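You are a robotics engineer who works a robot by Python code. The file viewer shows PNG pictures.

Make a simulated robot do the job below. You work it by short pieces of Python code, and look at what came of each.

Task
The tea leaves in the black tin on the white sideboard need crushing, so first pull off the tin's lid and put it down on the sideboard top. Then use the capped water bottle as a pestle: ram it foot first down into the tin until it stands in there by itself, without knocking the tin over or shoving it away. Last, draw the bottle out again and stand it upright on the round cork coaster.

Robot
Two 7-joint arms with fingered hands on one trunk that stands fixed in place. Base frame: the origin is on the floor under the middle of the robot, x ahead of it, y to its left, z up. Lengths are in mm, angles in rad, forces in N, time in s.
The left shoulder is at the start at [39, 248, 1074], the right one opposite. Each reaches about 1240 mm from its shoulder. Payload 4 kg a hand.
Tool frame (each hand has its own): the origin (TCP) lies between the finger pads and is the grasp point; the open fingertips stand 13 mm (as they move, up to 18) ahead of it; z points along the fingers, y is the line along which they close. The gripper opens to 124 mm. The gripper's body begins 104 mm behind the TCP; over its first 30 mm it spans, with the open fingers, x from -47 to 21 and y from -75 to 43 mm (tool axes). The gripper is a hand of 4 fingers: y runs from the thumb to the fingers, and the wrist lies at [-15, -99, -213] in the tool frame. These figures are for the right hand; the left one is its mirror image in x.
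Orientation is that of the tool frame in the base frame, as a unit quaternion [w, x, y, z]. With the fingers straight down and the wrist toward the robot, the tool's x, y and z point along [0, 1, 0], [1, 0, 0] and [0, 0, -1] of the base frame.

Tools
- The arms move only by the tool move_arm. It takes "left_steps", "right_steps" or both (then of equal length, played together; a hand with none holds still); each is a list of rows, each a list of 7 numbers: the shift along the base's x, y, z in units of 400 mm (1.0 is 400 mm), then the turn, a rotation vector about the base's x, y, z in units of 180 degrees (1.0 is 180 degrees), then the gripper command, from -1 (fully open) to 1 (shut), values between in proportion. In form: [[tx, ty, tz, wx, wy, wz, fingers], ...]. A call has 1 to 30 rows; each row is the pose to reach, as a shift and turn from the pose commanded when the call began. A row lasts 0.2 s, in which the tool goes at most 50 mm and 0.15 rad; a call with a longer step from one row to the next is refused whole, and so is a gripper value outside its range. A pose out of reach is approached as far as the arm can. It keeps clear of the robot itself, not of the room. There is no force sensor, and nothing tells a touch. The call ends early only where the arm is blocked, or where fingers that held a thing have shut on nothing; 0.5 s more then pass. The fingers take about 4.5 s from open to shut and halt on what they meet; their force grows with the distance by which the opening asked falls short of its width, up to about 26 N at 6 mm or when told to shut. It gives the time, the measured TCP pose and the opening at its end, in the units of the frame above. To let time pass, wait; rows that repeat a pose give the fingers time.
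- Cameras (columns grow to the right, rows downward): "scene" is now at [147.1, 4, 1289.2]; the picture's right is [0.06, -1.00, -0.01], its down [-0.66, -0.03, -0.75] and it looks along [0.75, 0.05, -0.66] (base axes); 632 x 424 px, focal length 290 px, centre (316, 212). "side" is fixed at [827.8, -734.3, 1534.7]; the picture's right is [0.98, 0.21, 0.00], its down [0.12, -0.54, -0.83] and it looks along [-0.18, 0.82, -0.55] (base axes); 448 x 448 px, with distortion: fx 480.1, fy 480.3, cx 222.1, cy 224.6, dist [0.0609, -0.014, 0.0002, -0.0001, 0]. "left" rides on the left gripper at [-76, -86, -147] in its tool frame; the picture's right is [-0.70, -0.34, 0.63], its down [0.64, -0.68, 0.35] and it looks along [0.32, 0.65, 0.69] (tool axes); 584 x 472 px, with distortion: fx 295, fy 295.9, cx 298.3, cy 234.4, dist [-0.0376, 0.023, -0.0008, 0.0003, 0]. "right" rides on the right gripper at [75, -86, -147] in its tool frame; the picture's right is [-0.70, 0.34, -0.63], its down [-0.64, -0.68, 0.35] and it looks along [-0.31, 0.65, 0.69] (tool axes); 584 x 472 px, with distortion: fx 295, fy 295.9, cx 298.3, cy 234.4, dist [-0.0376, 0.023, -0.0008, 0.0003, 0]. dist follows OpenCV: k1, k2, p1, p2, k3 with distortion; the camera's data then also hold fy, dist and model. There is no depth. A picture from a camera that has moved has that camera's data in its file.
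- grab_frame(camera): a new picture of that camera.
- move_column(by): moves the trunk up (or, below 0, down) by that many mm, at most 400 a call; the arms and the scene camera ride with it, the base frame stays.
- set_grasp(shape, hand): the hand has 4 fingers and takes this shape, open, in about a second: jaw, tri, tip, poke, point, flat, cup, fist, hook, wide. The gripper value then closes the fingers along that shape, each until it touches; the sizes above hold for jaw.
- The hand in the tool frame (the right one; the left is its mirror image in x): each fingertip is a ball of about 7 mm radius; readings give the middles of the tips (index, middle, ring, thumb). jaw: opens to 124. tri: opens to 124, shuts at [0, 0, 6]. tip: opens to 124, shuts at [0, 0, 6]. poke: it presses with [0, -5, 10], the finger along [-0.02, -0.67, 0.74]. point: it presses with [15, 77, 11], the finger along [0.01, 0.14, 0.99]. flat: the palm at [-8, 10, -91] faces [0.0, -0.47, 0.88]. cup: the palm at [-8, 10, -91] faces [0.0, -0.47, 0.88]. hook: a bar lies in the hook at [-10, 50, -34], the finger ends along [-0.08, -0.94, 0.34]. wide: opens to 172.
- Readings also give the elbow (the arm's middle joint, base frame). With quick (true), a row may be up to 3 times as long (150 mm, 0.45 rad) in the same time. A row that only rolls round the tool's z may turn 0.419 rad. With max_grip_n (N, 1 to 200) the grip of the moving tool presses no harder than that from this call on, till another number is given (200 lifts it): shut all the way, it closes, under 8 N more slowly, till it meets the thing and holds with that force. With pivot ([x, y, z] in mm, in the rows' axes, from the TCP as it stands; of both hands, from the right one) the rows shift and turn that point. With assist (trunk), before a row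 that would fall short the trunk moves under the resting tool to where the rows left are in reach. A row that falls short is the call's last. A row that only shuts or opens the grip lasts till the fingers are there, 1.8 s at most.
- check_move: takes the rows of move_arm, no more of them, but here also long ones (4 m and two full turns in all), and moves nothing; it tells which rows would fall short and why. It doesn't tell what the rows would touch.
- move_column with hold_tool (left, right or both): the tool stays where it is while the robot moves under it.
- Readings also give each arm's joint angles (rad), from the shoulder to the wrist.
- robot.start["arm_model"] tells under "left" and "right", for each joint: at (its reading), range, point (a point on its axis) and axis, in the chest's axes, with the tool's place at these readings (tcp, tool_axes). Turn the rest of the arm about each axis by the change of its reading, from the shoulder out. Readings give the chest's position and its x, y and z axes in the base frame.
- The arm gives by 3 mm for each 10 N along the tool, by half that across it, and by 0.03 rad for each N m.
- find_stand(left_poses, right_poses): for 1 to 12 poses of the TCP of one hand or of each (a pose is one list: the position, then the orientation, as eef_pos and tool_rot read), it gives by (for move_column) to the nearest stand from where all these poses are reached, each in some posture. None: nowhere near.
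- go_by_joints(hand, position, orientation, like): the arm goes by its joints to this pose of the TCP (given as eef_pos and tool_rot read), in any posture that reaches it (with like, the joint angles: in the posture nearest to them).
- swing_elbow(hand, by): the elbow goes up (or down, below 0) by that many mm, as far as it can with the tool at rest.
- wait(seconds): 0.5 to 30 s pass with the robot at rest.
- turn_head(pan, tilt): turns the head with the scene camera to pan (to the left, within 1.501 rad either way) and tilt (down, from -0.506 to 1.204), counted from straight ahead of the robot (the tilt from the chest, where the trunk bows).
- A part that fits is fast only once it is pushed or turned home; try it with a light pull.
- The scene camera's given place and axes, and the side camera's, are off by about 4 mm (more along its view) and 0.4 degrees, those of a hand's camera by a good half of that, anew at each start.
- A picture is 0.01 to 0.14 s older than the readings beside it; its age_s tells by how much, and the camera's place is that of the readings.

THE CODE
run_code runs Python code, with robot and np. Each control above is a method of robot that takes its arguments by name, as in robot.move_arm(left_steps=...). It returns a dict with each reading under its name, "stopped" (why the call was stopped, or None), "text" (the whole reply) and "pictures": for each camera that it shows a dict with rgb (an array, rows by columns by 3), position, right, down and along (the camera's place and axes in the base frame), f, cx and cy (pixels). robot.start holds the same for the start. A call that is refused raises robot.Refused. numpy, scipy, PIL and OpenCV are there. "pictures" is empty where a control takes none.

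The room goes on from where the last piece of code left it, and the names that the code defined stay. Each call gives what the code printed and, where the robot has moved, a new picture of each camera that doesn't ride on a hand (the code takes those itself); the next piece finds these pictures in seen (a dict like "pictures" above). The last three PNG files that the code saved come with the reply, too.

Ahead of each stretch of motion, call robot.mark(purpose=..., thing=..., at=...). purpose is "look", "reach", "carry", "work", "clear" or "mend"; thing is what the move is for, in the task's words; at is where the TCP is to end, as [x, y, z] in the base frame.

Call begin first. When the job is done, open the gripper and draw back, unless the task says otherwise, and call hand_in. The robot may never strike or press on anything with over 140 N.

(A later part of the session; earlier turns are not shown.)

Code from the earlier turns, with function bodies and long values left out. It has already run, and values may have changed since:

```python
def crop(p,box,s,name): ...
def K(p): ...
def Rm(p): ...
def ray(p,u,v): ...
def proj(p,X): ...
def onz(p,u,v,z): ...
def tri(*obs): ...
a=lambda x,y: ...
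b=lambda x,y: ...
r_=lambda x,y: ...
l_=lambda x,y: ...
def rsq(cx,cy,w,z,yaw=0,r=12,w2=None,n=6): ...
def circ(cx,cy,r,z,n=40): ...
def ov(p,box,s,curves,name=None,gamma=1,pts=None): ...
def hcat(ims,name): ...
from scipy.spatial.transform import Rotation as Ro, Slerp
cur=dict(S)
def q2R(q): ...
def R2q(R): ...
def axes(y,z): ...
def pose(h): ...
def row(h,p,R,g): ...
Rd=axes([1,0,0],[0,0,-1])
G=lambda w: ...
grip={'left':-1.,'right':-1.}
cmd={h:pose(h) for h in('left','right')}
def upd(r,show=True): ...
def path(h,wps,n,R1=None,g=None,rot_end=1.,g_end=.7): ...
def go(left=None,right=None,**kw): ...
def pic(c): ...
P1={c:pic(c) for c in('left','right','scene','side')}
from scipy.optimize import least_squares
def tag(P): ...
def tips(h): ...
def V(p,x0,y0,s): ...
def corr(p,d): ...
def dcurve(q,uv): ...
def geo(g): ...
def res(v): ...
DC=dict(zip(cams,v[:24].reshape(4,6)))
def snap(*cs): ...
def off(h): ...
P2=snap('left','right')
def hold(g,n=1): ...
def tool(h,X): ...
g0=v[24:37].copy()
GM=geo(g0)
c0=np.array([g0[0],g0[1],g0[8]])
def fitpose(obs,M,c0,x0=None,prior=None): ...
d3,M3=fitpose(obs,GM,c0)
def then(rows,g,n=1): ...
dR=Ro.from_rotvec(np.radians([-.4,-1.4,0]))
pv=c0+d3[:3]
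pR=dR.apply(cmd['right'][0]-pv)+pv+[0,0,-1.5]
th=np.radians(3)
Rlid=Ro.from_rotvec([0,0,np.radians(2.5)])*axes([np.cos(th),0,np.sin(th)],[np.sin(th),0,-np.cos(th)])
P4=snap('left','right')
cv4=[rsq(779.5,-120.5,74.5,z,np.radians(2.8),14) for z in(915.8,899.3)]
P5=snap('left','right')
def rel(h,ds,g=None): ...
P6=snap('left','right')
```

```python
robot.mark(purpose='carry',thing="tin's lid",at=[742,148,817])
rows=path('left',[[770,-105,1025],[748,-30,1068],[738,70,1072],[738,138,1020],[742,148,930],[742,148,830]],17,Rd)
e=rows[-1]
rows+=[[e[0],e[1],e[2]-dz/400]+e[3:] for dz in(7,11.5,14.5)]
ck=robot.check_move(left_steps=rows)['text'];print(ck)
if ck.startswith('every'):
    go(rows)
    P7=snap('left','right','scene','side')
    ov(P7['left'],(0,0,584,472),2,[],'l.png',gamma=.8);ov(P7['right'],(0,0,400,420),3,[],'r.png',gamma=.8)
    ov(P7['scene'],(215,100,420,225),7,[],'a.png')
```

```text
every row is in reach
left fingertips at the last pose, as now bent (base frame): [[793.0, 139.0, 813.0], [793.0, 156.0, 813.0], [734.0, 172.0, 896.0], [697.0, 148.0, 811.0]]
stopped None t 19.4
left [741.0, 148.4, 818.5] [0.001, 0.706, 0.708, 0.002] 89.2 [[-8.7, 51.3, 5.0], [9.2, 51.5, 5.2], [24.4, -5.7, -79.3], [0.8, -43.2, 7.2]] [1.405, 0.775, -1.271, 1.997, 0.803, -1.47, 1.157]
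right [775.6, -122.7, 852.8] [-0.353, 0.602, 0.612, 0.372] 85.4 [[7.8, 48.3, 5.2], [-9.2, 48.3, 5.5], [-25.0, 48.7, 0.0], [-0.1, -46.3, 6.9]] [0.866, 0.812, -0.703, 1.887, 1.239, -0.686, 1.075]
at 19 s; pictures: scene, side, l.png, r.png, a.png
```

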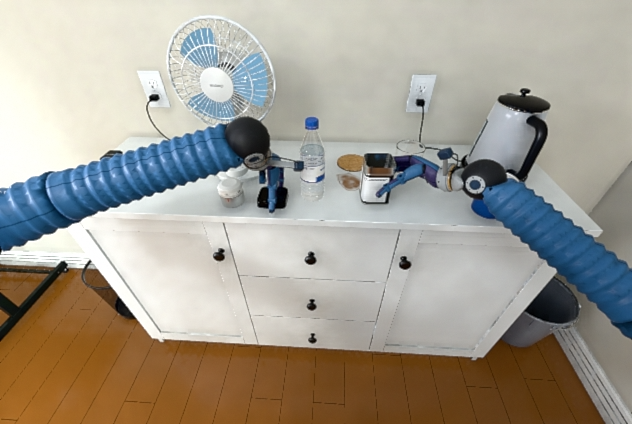

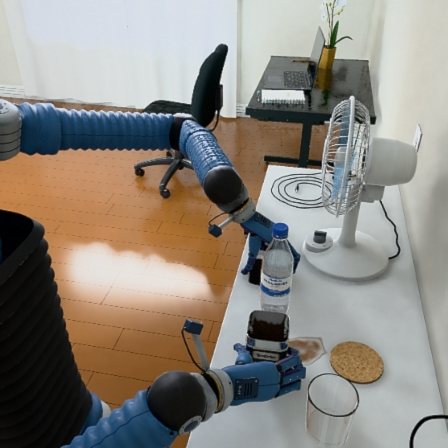

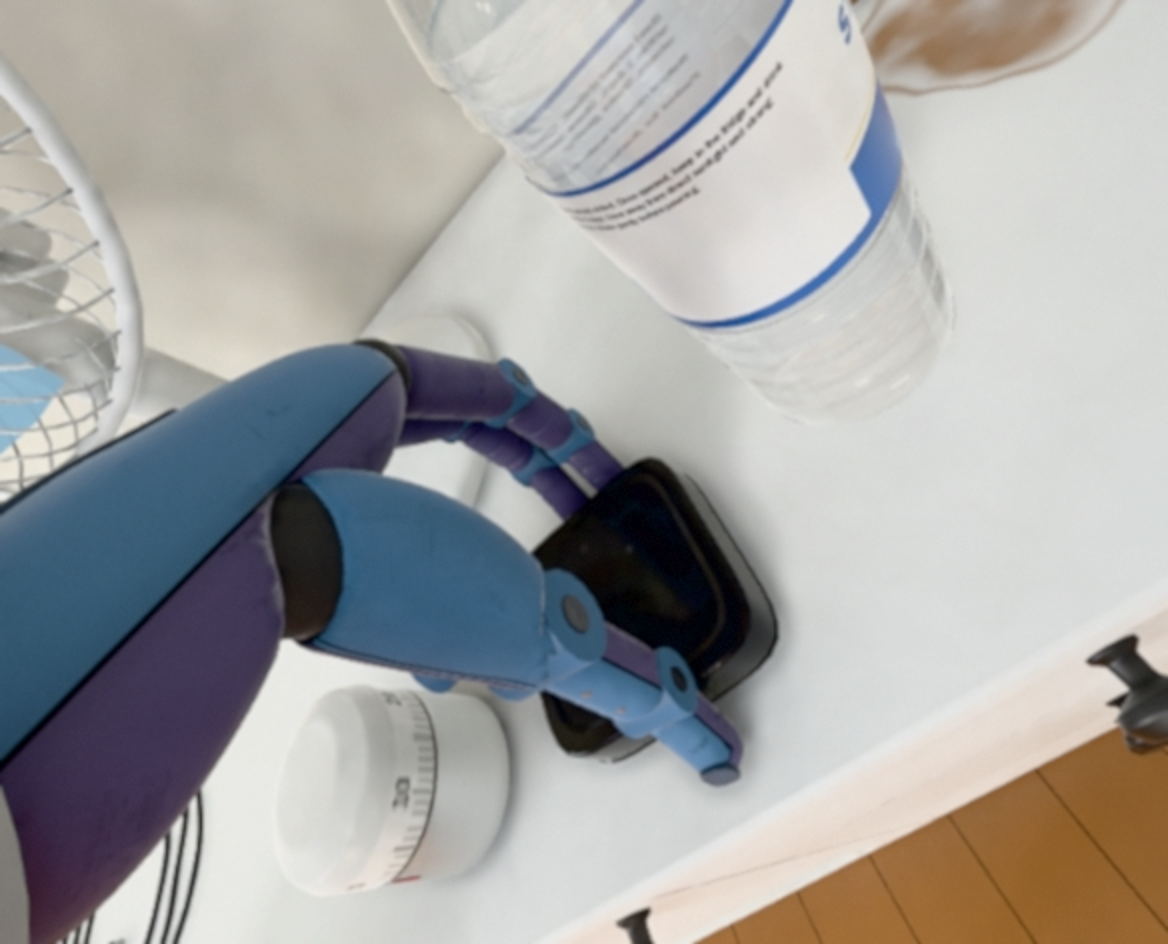

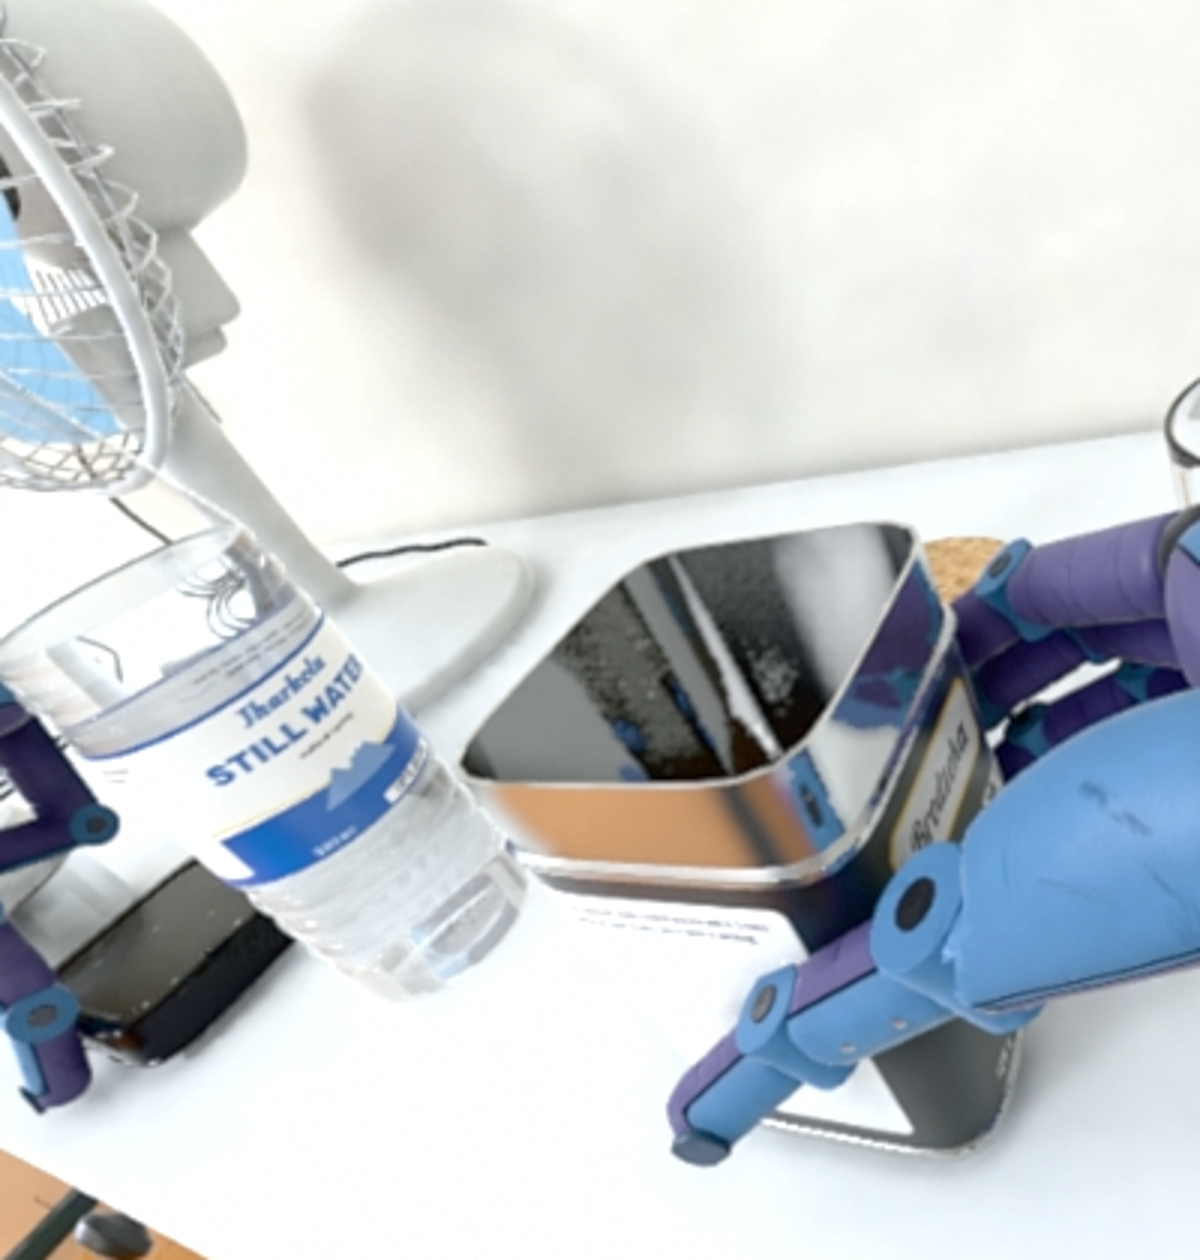

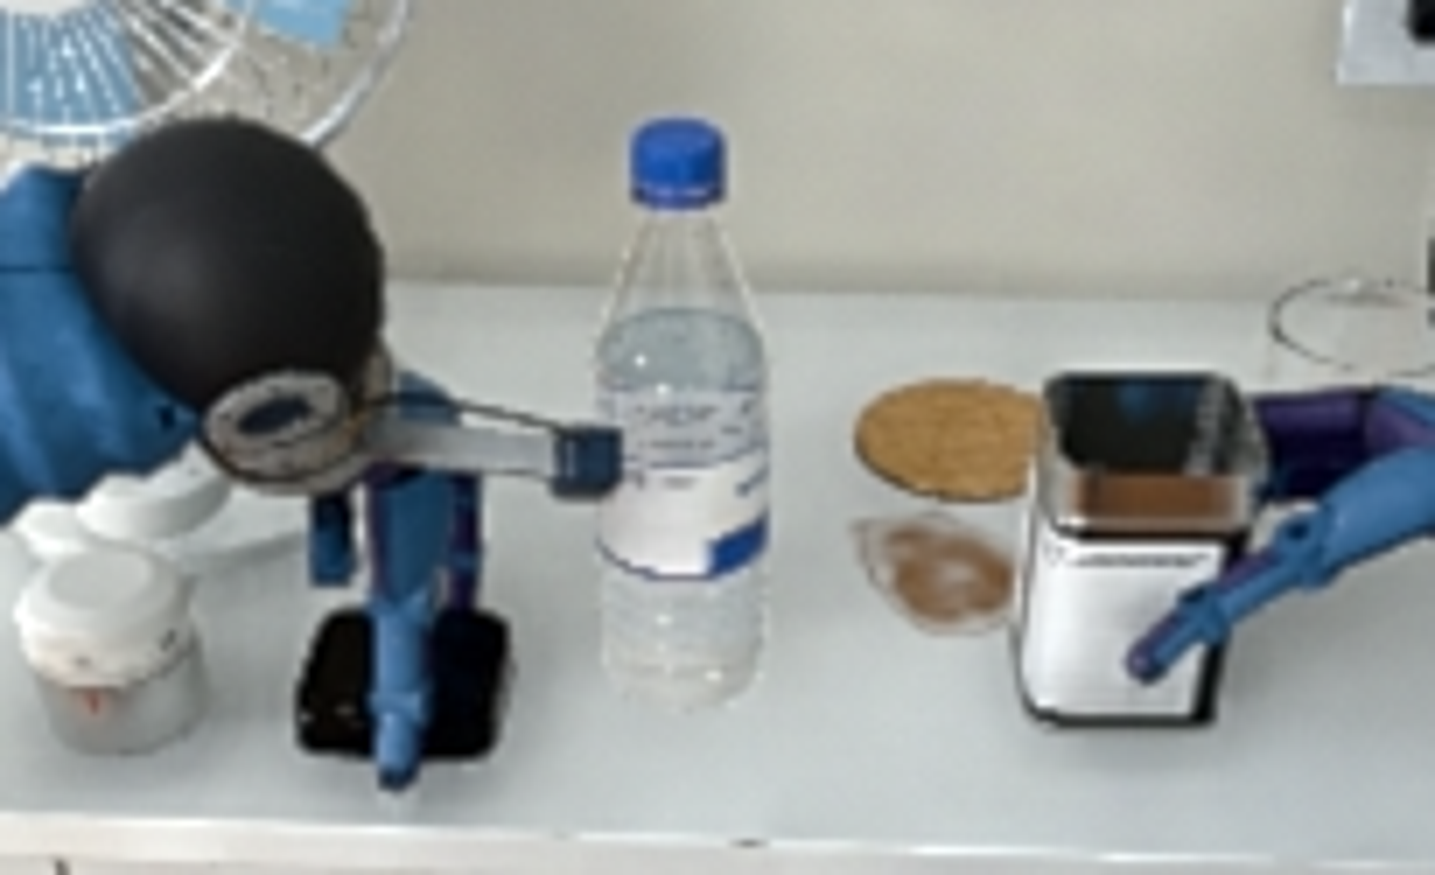

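```python
L=V(P7['left'],0,0,2);Rr=V(P7['right'],0,0,3);Sc=V(P7['scene'],215,100,7)
L2=V(P2['left'],0,0,2);R2=V(P2['right'],0,0,2)
ob={'lt':[L(555,194),L(600,188),L(660,152),L(720,94),L(785,8),Rr(95,757),Rr(160,740),Rr(230,705),Rr(300,650),Rr(324,618),Sc(680,467),Sc(620,455),Sc(745,455)],
    'lb':[L(682,321),L(720,327),L(780,309),L(840,270),L(885,213),L(902,170),Rr(235,885),Rr(290,880),Rr(360,842),Rr(415,790),Rr(428,755),Sc(680,580),Sc(620,565),Sc(750,565)]}
def rs(x):
    out=[]
    for n,z in(('lt',x[3]),('lb',x[4])):
        for p,u,w in ob[n]: out.append(dcurve(proj(p,circ(x[0],x[1],x[2],z,90)),np.array([u,w]))/(.5+p['f']/np.linalg.norm(np.r_[x[:2],z]-p['position'])))
    return out
s=least_squares(rs,[777,50,32,905,862]);print(s.x,np.std(s.fun))
ov(P7['side'],(230,295,310,385),10,[],'a.png',gamma=.6)
MT={'rim':rsq(g0[0],g0[1],72,914.5,g0[2],13),'foot':GM['foot']}
obs={'rim':[Rr(*q) for q in[(885,521),(760,534),(665,553),(560,640),(458,768),(520,785),(700,785),(790,757),(860,650),(917,540)]]+[Sc(1100,374),Sc(1190,374),Sc(1043,400),Sc(1150,475),Sc(1255,420)],
'foot':[Rr(800,1128),Rr(900,1150),Rr(965,1153),Rr(1010,1100),Sc(1060,724),Sc(1180,726)]}
d7,M7=fitpose(obs,MT,c0);print(M7['rim'].mean(0),M7['foot'].mean(0))
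bx,by,br=s.x[:3]
cb=[circ(bx,by,15.5,1016.5),circ(bx,by,15.5,1000),circ(bx,by,br,s.x[3]),circ(bx,by,br,s.x[4]),circ(bx,by,br,815)]
hcat([ov(P7['side'],(250,215,305,325),7,cb),ov(P7['scene'],(292,110,332,208),8,cb),ov(corr(P1['left'],DC['left']),(150,360,330,460),5,cb)],'b.png')
```

```text
[776.316  50.106  32.126 911.573 864.105] 0.9078247912455922
shift [ 3.595  2.723 -0.041] rot deg [-0.393  0.109  2.426] rms 0.39014966862384964
[ 781.479 -115.176  914.456] [ 781.281 -115.954  801.621]
at 19 s; pictures: a.png, b.png
```

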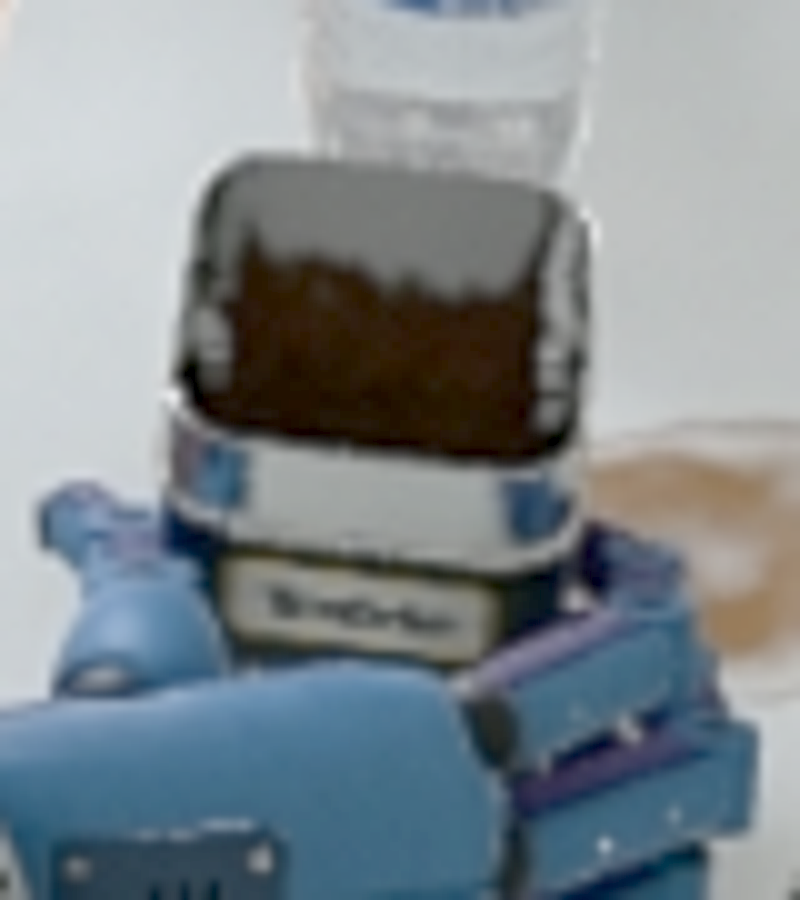

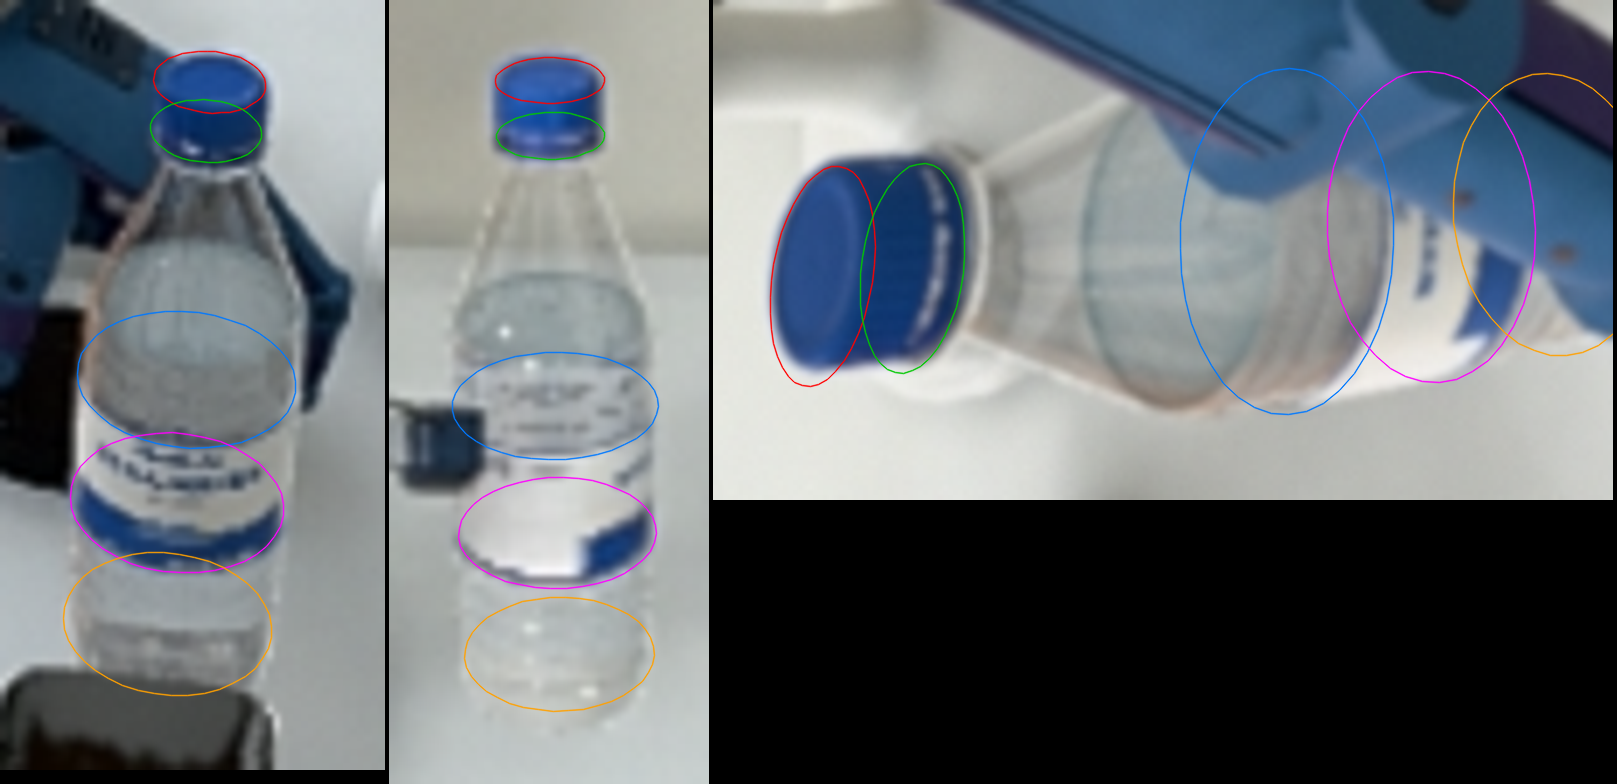

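```python
go(rel('left',[[0,0,-2.5]]))
robot.mark(purpose='clear',thing="tin's lid",at=[741,148,816])
go(hold(G(102),1))
if cur['left_grip_width']>95:
    robot.mark(purpose='reach',thing="water bottle",at=[777,50,1052])
    rows=path('left',[[747,148,870],[750,138,1020],[764,92,1072],[777,50,1050]],13,Rd)
    for i,r_w in enumerate(rows): r_w[6]=G(np.interp(i,[2,11],[102,50]))
    go(rows)
P8=snap('left','right','scene','side')
ov(P8['left'],(0,0,584,472),2,cb+[M7['rim']],'l.png',gamma=.8,pts=tips('left'))
hcat([ov(P8['side'],(200,110,340,270),6,cb[:2],pts=tips('left')),ov(P8['scene'],(250,30,350,220),5,cb[:2],pts=tips('left'))],'a.png')
```

```text
stopped None t 20.7
left [741.9, 148.2, 814.9] [0.003, 0.706, 0.708, 0.003] 89.1 [[-8.7, 51.3, 5.0], [9.2, 51.5, 5.2], [24.4, -5.7, -79.3], [0.8, -43.2, 7.2]] [1.4, 0.775, -1.272, 1.998, 0.794, -1.466, 1.161]
right [775.7, -122.6, 852.8] [-0.353, 0.602, 0.612, 0.372] 85.7 [[7.8, 48.3, 5.2], [-8.9, 48.5, 5.1], [-25.6, 48.2, 0.2], [-0.5, -46.0, 5.5]] [0.866, 0.81, -0.703, 1.885, 1.239, -0.686, 1.075]
stopped None t 22.4
left [740.1, 148.8, 814.4] [0.0, 0.706, 0.709, 0.0] 102.1 [[-8.4, 57.6, 5.4], [9.0, 58.5, 4.3], [24.3, -9.8, -67.1], [0.3, -58.6, 4.3]] [1.4, 0.775, -1.271, 1.995, 0.803, -1.47, 1.159]
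right [775.8, -122.6, 852.8] [-0.353, 0.602, 0.612, 0.372] 85.8 [[7.8, 48.3, 5.2], [-8.9, 48.5, 5.1], [-25.6, 48.2, 0.2], [-0.5, -46.0, 5.5]] [0.866, 0.81, -0.703, 1.887, 1.239, -0.686, 1.075]
stopped None t 26.2
left [775.9, 51.6, 1051.4] [0.0, 0.706, 0.709, 0.0] 50.9 [[-9.0, 31.9, 5.2], [8.9, 31.8, 5.1], [23.3, -9.6, -66.0], [-0.1, -32.7, 7.1]] [1.703, 0.527, -1.171, 1.787, 1.028, -1.71, 1.108]
right [775.8, -123.2, 852.7] [-0.354, 0.602, 0.612, 0.372] 85.8 [[7.8, 48.3, 5.2], [-8.9, 48.5, 5.1], [-25.6, 48.2, 0.2], [0.2, -45.9, 7.2]] [0.864, 0.81, -0.703, 1.887, 1.237, -0.684, 1.075]
at 26 s; pictures: scene, side, l.png, a.png
```

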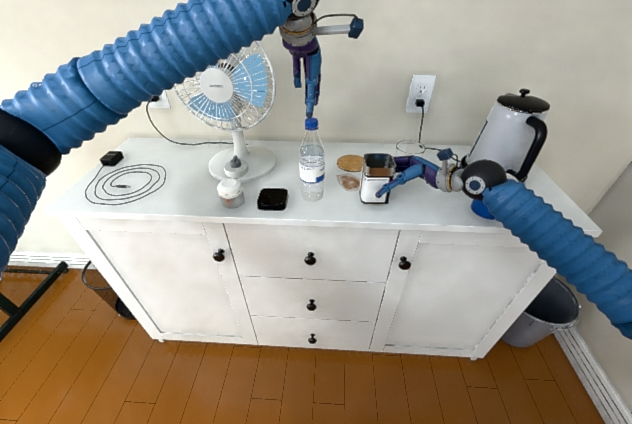

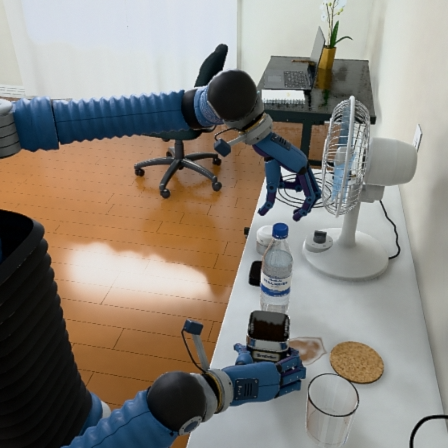

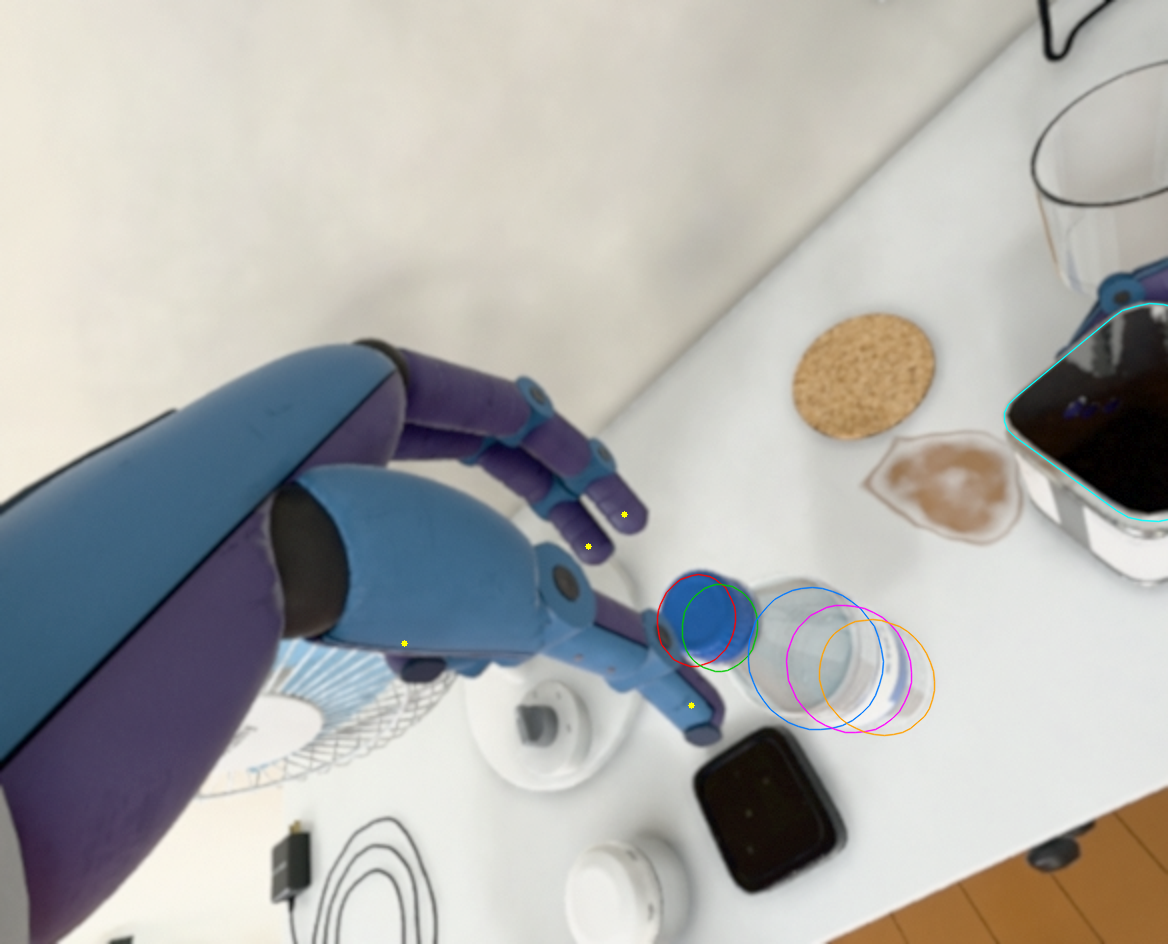

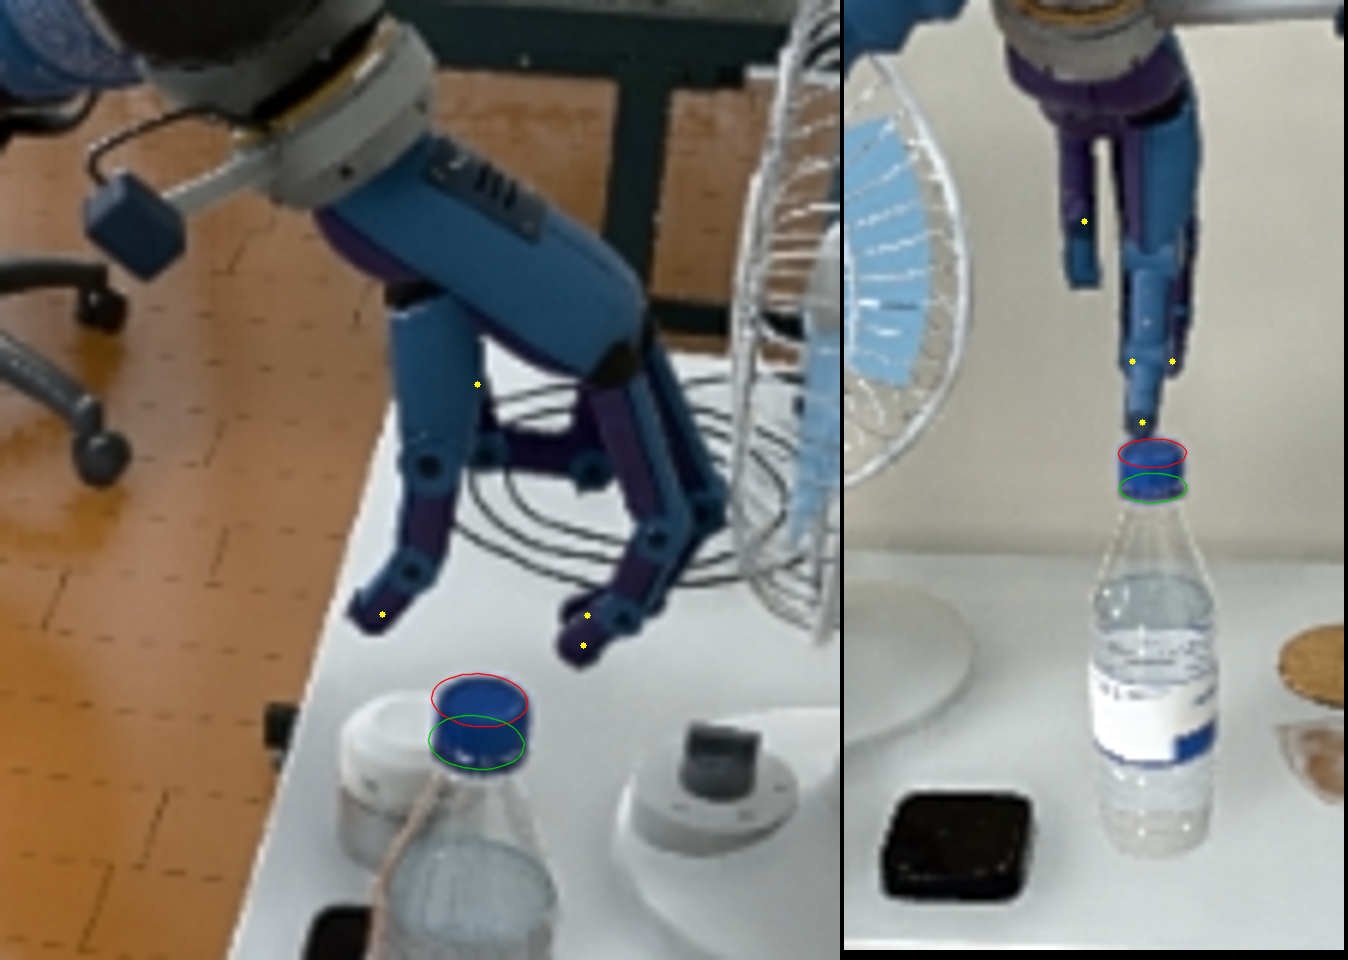

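```python
L=V(P8['left'],0,0,2);Sd=V(P8['side'],200,110,6);Sc=V(P8['scene'],250-844/5,30,5)
for n,o in {'IP':(L(663,636),Sd(411,571)),'MCP':(L(566,581),Sd(428,465)),'tip':(L(697,712),Sd(377,611)),'DIP':(L(604,457),Sd(625,620)),'PIP':(L(536,396),Sd(658,538)),'itip':(L(628,514),Sd(580,645)),'cap':(L(697,615),Sd(482,703),Sc(1152,454))}.items():
    X,e=tri(*o);print(n,X,e,tool('left',X))
acc=np.mean([pic('left')['rgb'].astype(float) for _ in range(4)],0)
q=dict(P8['left']);q['rgb']=acc.astype(np.uint8)
hcat([ov(q,(490,135,584,300),6,[rsq(781.4,-115.5,71,z,.05,13) for z in(914.5,880,850,820)],gamma=.35),ov(q,(490,135,584,300),6,[],gamma=.35)],'a.png')
cc=[circ(777.7,49.9,15.3,1016.5),circ(777.7,49.9,15.3,1000),circ(777.7,49.9,16.5,997)]
hcat([ov(corr(P1['left'],DC['left']),(150,375,250,450),9,cc),ov(P2['left'],(40,385,140,472),9,[])],'b.png')
```

```text
IP [ 752.6   37.6 1069.7] [0.1, 0.1] [-13.9 -23.4 -18.3]
MCP [ 755.9   32.7 1109.8] [0.6, 0.6] [-18.8 -20.1 -58.4]
tip [ 741.    50.2 1045.6] [0.4, 0.4] [ -1.3 -34.9   5.8]
DIP [ 819.3   33.2 1062.4] [0.7, 0.7] [-18.6  43.3 -11. ]
PIP [ 826.4   30.2 1094.2] [0.7, 0.7] [-21.6  50.4 -42.8]
itip [ 806.5   41.3 1047. ] [0.2, 0.2] [-10.4  30.6   4.4]
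cap [ 777.3   49.7 1015.6] [0.8, 0.3, 0.7] [-1.9  1.4 35.8]
at 26 s; pictures: a.png, b.png
```

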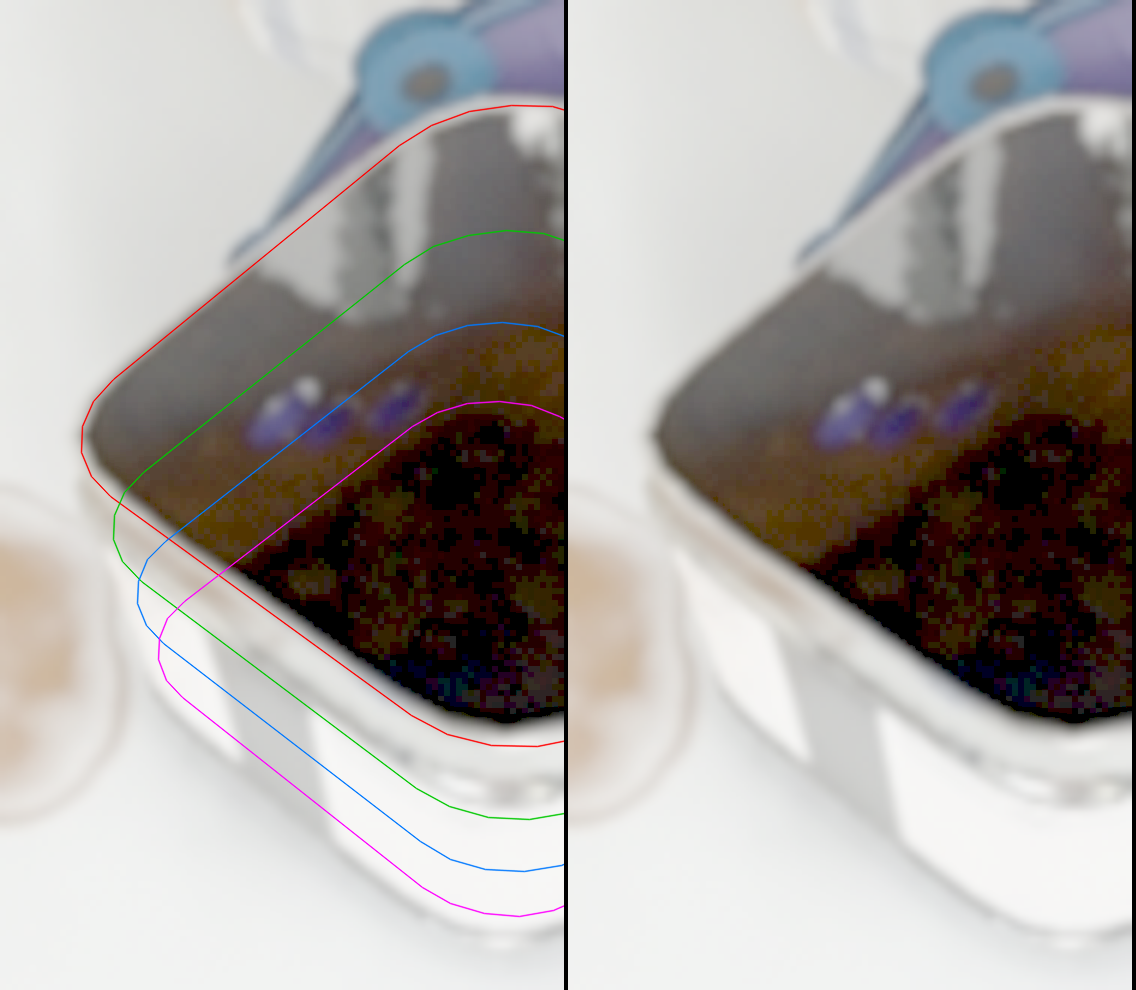

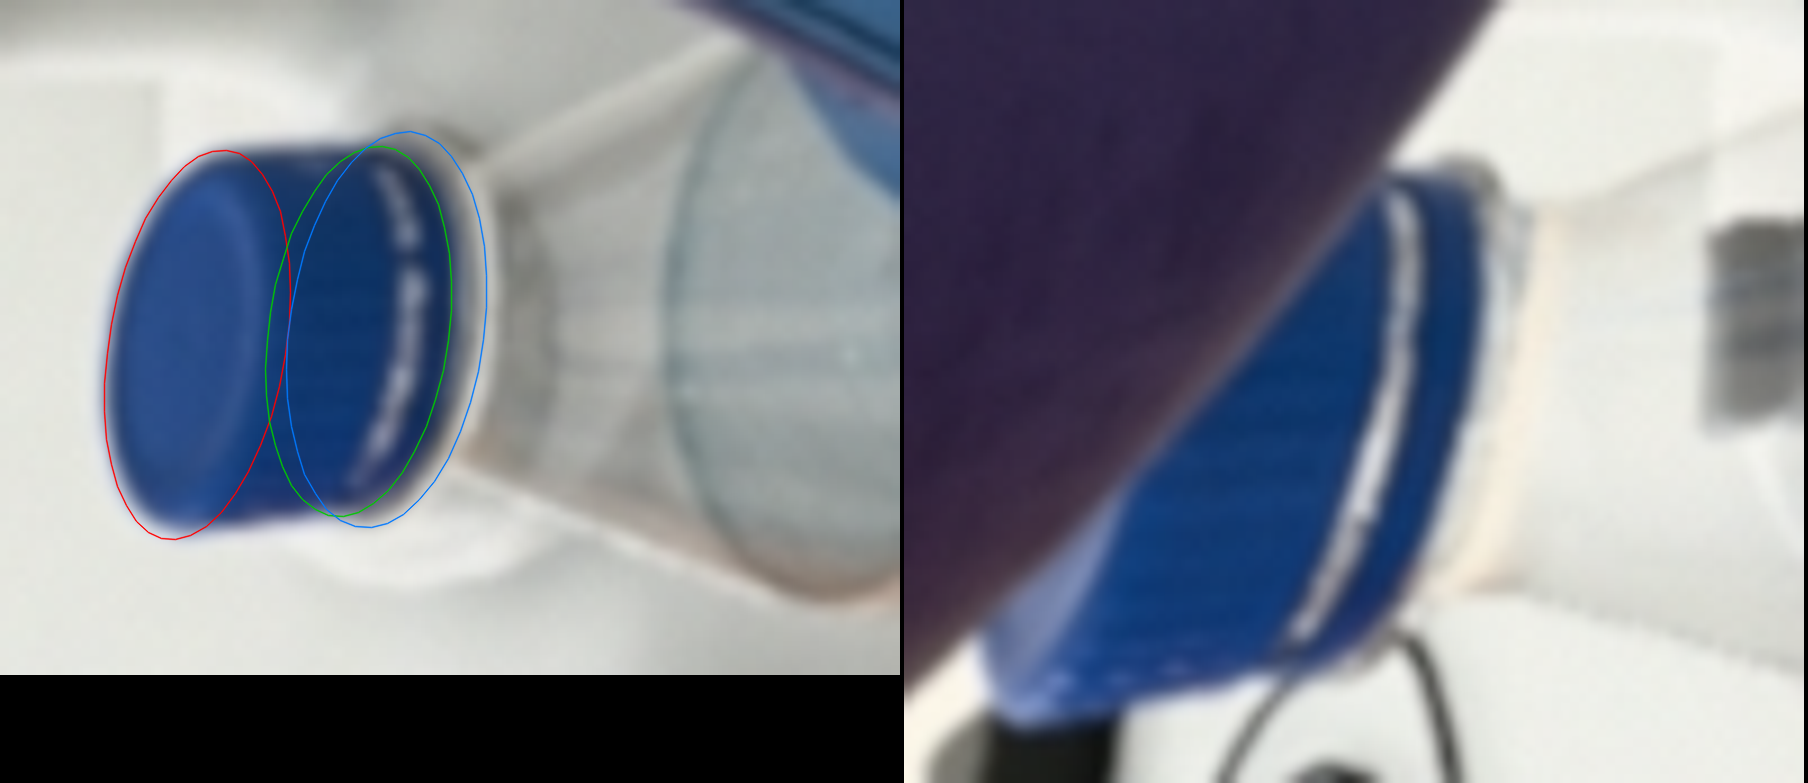

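```python
robot.mark(purpose='reach',thing="water bottle (by its cap)",at=[774,50,1007])
th=np.radians(16);Rb=axes([np.cos(th),0,np.sin(th)],[np.sin(th),0,-np.cos(th)])
rows=path('left',[[774.5,49,1030],[774.5,49,1006.3]],6,Rb,rot_end=.7)
go(then(rows,G(14),2))
P9=snap('left','right','scene','side')
cb=[circ(777.5,49.9,15.3,1016),circ(777.5,49.9,15.3,1000),circ(777.5,49.9,32.2,911.6),circ(777.5,49.9,32.2,864.1),circ(777.5,49.9,32.2,815)]
hcat([ov(P9['left'],(220,170,500,440),3,cb),ov(P9['right'],(0,100,250,370),3,cb[2:])],'l.png')
hcat([ov(P9['side'],(220,160,340,330),6,cb,pts=tips('left')),ov(P9['scene'],(270,60,350,220),6,cb,pts=tips('left'))],'a.png')
print(tips('left'))
```

```text
stopped None t 29.2
left [773.9, 49.6, 1006.4] [0.096, 0.698, 0.702, 0.1] 30.5 [[-9.3, 21.7, 5.0], [8.8, 24.1, 4.9], [23.9, -8.8, -75.2], [-0.1, -17.7, 8.6]] [1.641, 0.592, -1.248, 1.972, 0.723, -1.597, 1.23]
right [775.8, -123.0, 852.7] [-0.354, 0.602, 0.612, 0.372] 86.3 [[7.8, 48.3, 5.2], [-8.9, 48.5, 5.1], [-25.6, 48.2, 0.2], [0.2, -45.9, 7.2]] [0.866, 0.81, -0.703, 1.887, 1.237, -0.684, 1.075]
[[ 796.198   40.437 1007.507]
 [ 798.362   58.547 1008.349]
 [ 744.636   72.976 1076.406]
 [ 759.243   49.47   993.269]]
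at 29 s; pictures: scene, side, l.png, a.png
```

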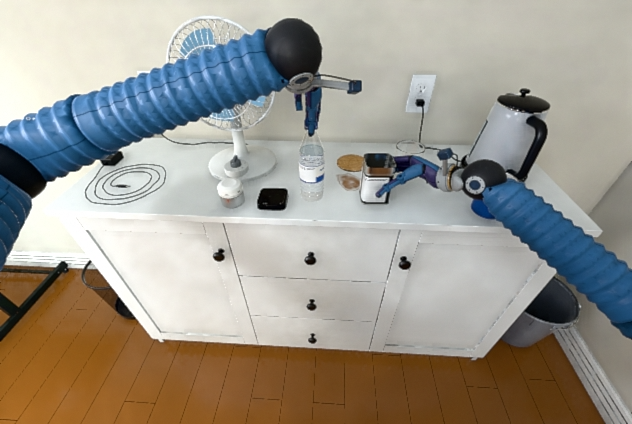

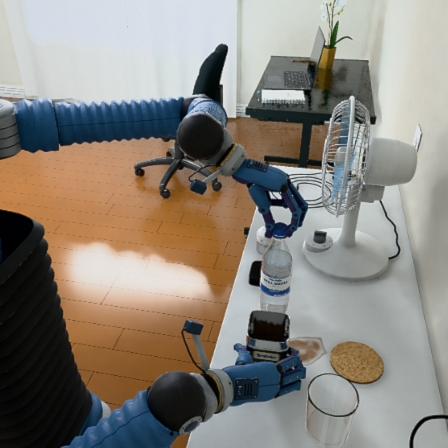

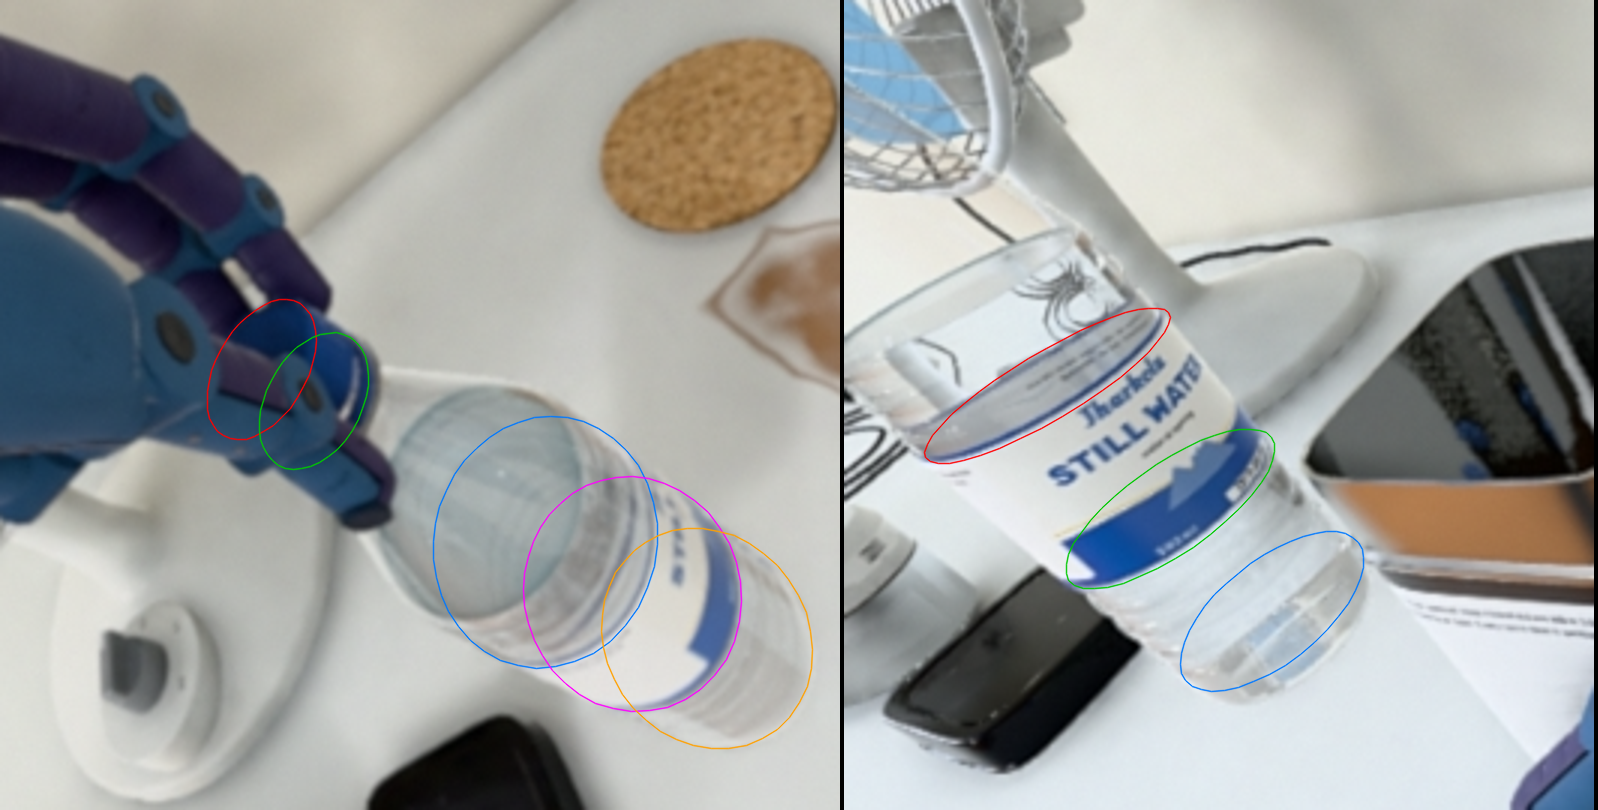

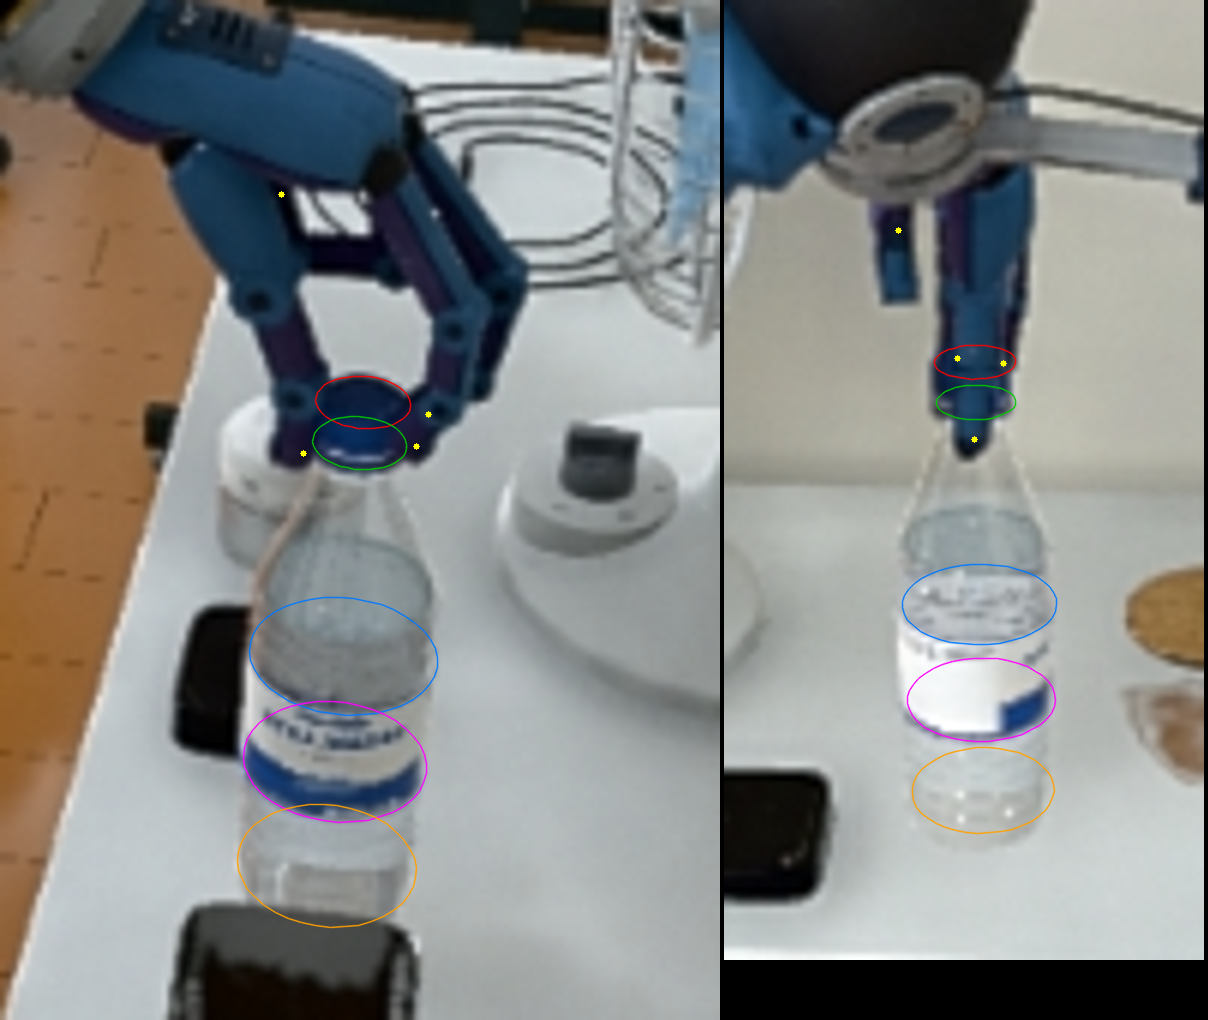

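```python
robot.mark(purpose='carry',thing="water bottle (over the tin)",at=[778,-116,1136])
grasp_cmd=cmd['left']
rows=path('left',[[774.5,48.5,1060],[775,20,1132],[777,-50,1154],[778.3,-116.3,1137]],16)
ck=robot.check_move(left_steps=rows)['text'];print(ck)
if ck.startswith('every'): go(rows)
P10=snap('left','right','scene','side')
d=cmd['left'][0]-grasp_cmd[0];cb2=[c+d for c in cb]
hcat([ov(P10['left'],(260,200,540,440),3,cb2+[M7['rim']]),ov(P10['right'],(0,0,350,330),3,cb2[2:]+[M7['rim']])],'l.png')
hcat([ov(P10['side'],(220,170,340,380),5,cb2+[M7['rim']]),ov(P10['scene'],(340,20,440,220),5,cb2+[M7['rim']])],'a.png')
```

```text
every row is in reach
left fingertips at the last pose, as now bent (base frame): [[800.0, -125.0, 1140.0], [802.0, -107.0, 1141.0], [748.0, -92.0, 1209.0], [762.0, -116.0, 1126.0]]
stopped None t 32.9
left [779.6, -115.1, 1138.7] [0.098, 0.699, 0.701, 0.1] 28.9 [[-9.3, 21.7, 5.0], [8.8, 24.1, 4.9], [23.8, -5.8, -78.8], [-0.1, -17.7, 8.6]] [1.834, 0.253, -1.227, 1.695, 0.799, -1.723, 1.241]
right [775.8, -123.2, 852.7] [-0.354, 0.601, 0.612, 0.373] 86.5 [[7.9, 48.8, 5.3], [-8.9, 48.5, 5.1], [-26.4, 48.0, 0.8], [-0.2, -46.7, 5.7]] [0.873, 0.815, -0.716, 1.887, 1.236, -0.679, 1.082]
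at 33 s; pictures: scene, side, l.png, a.png
```

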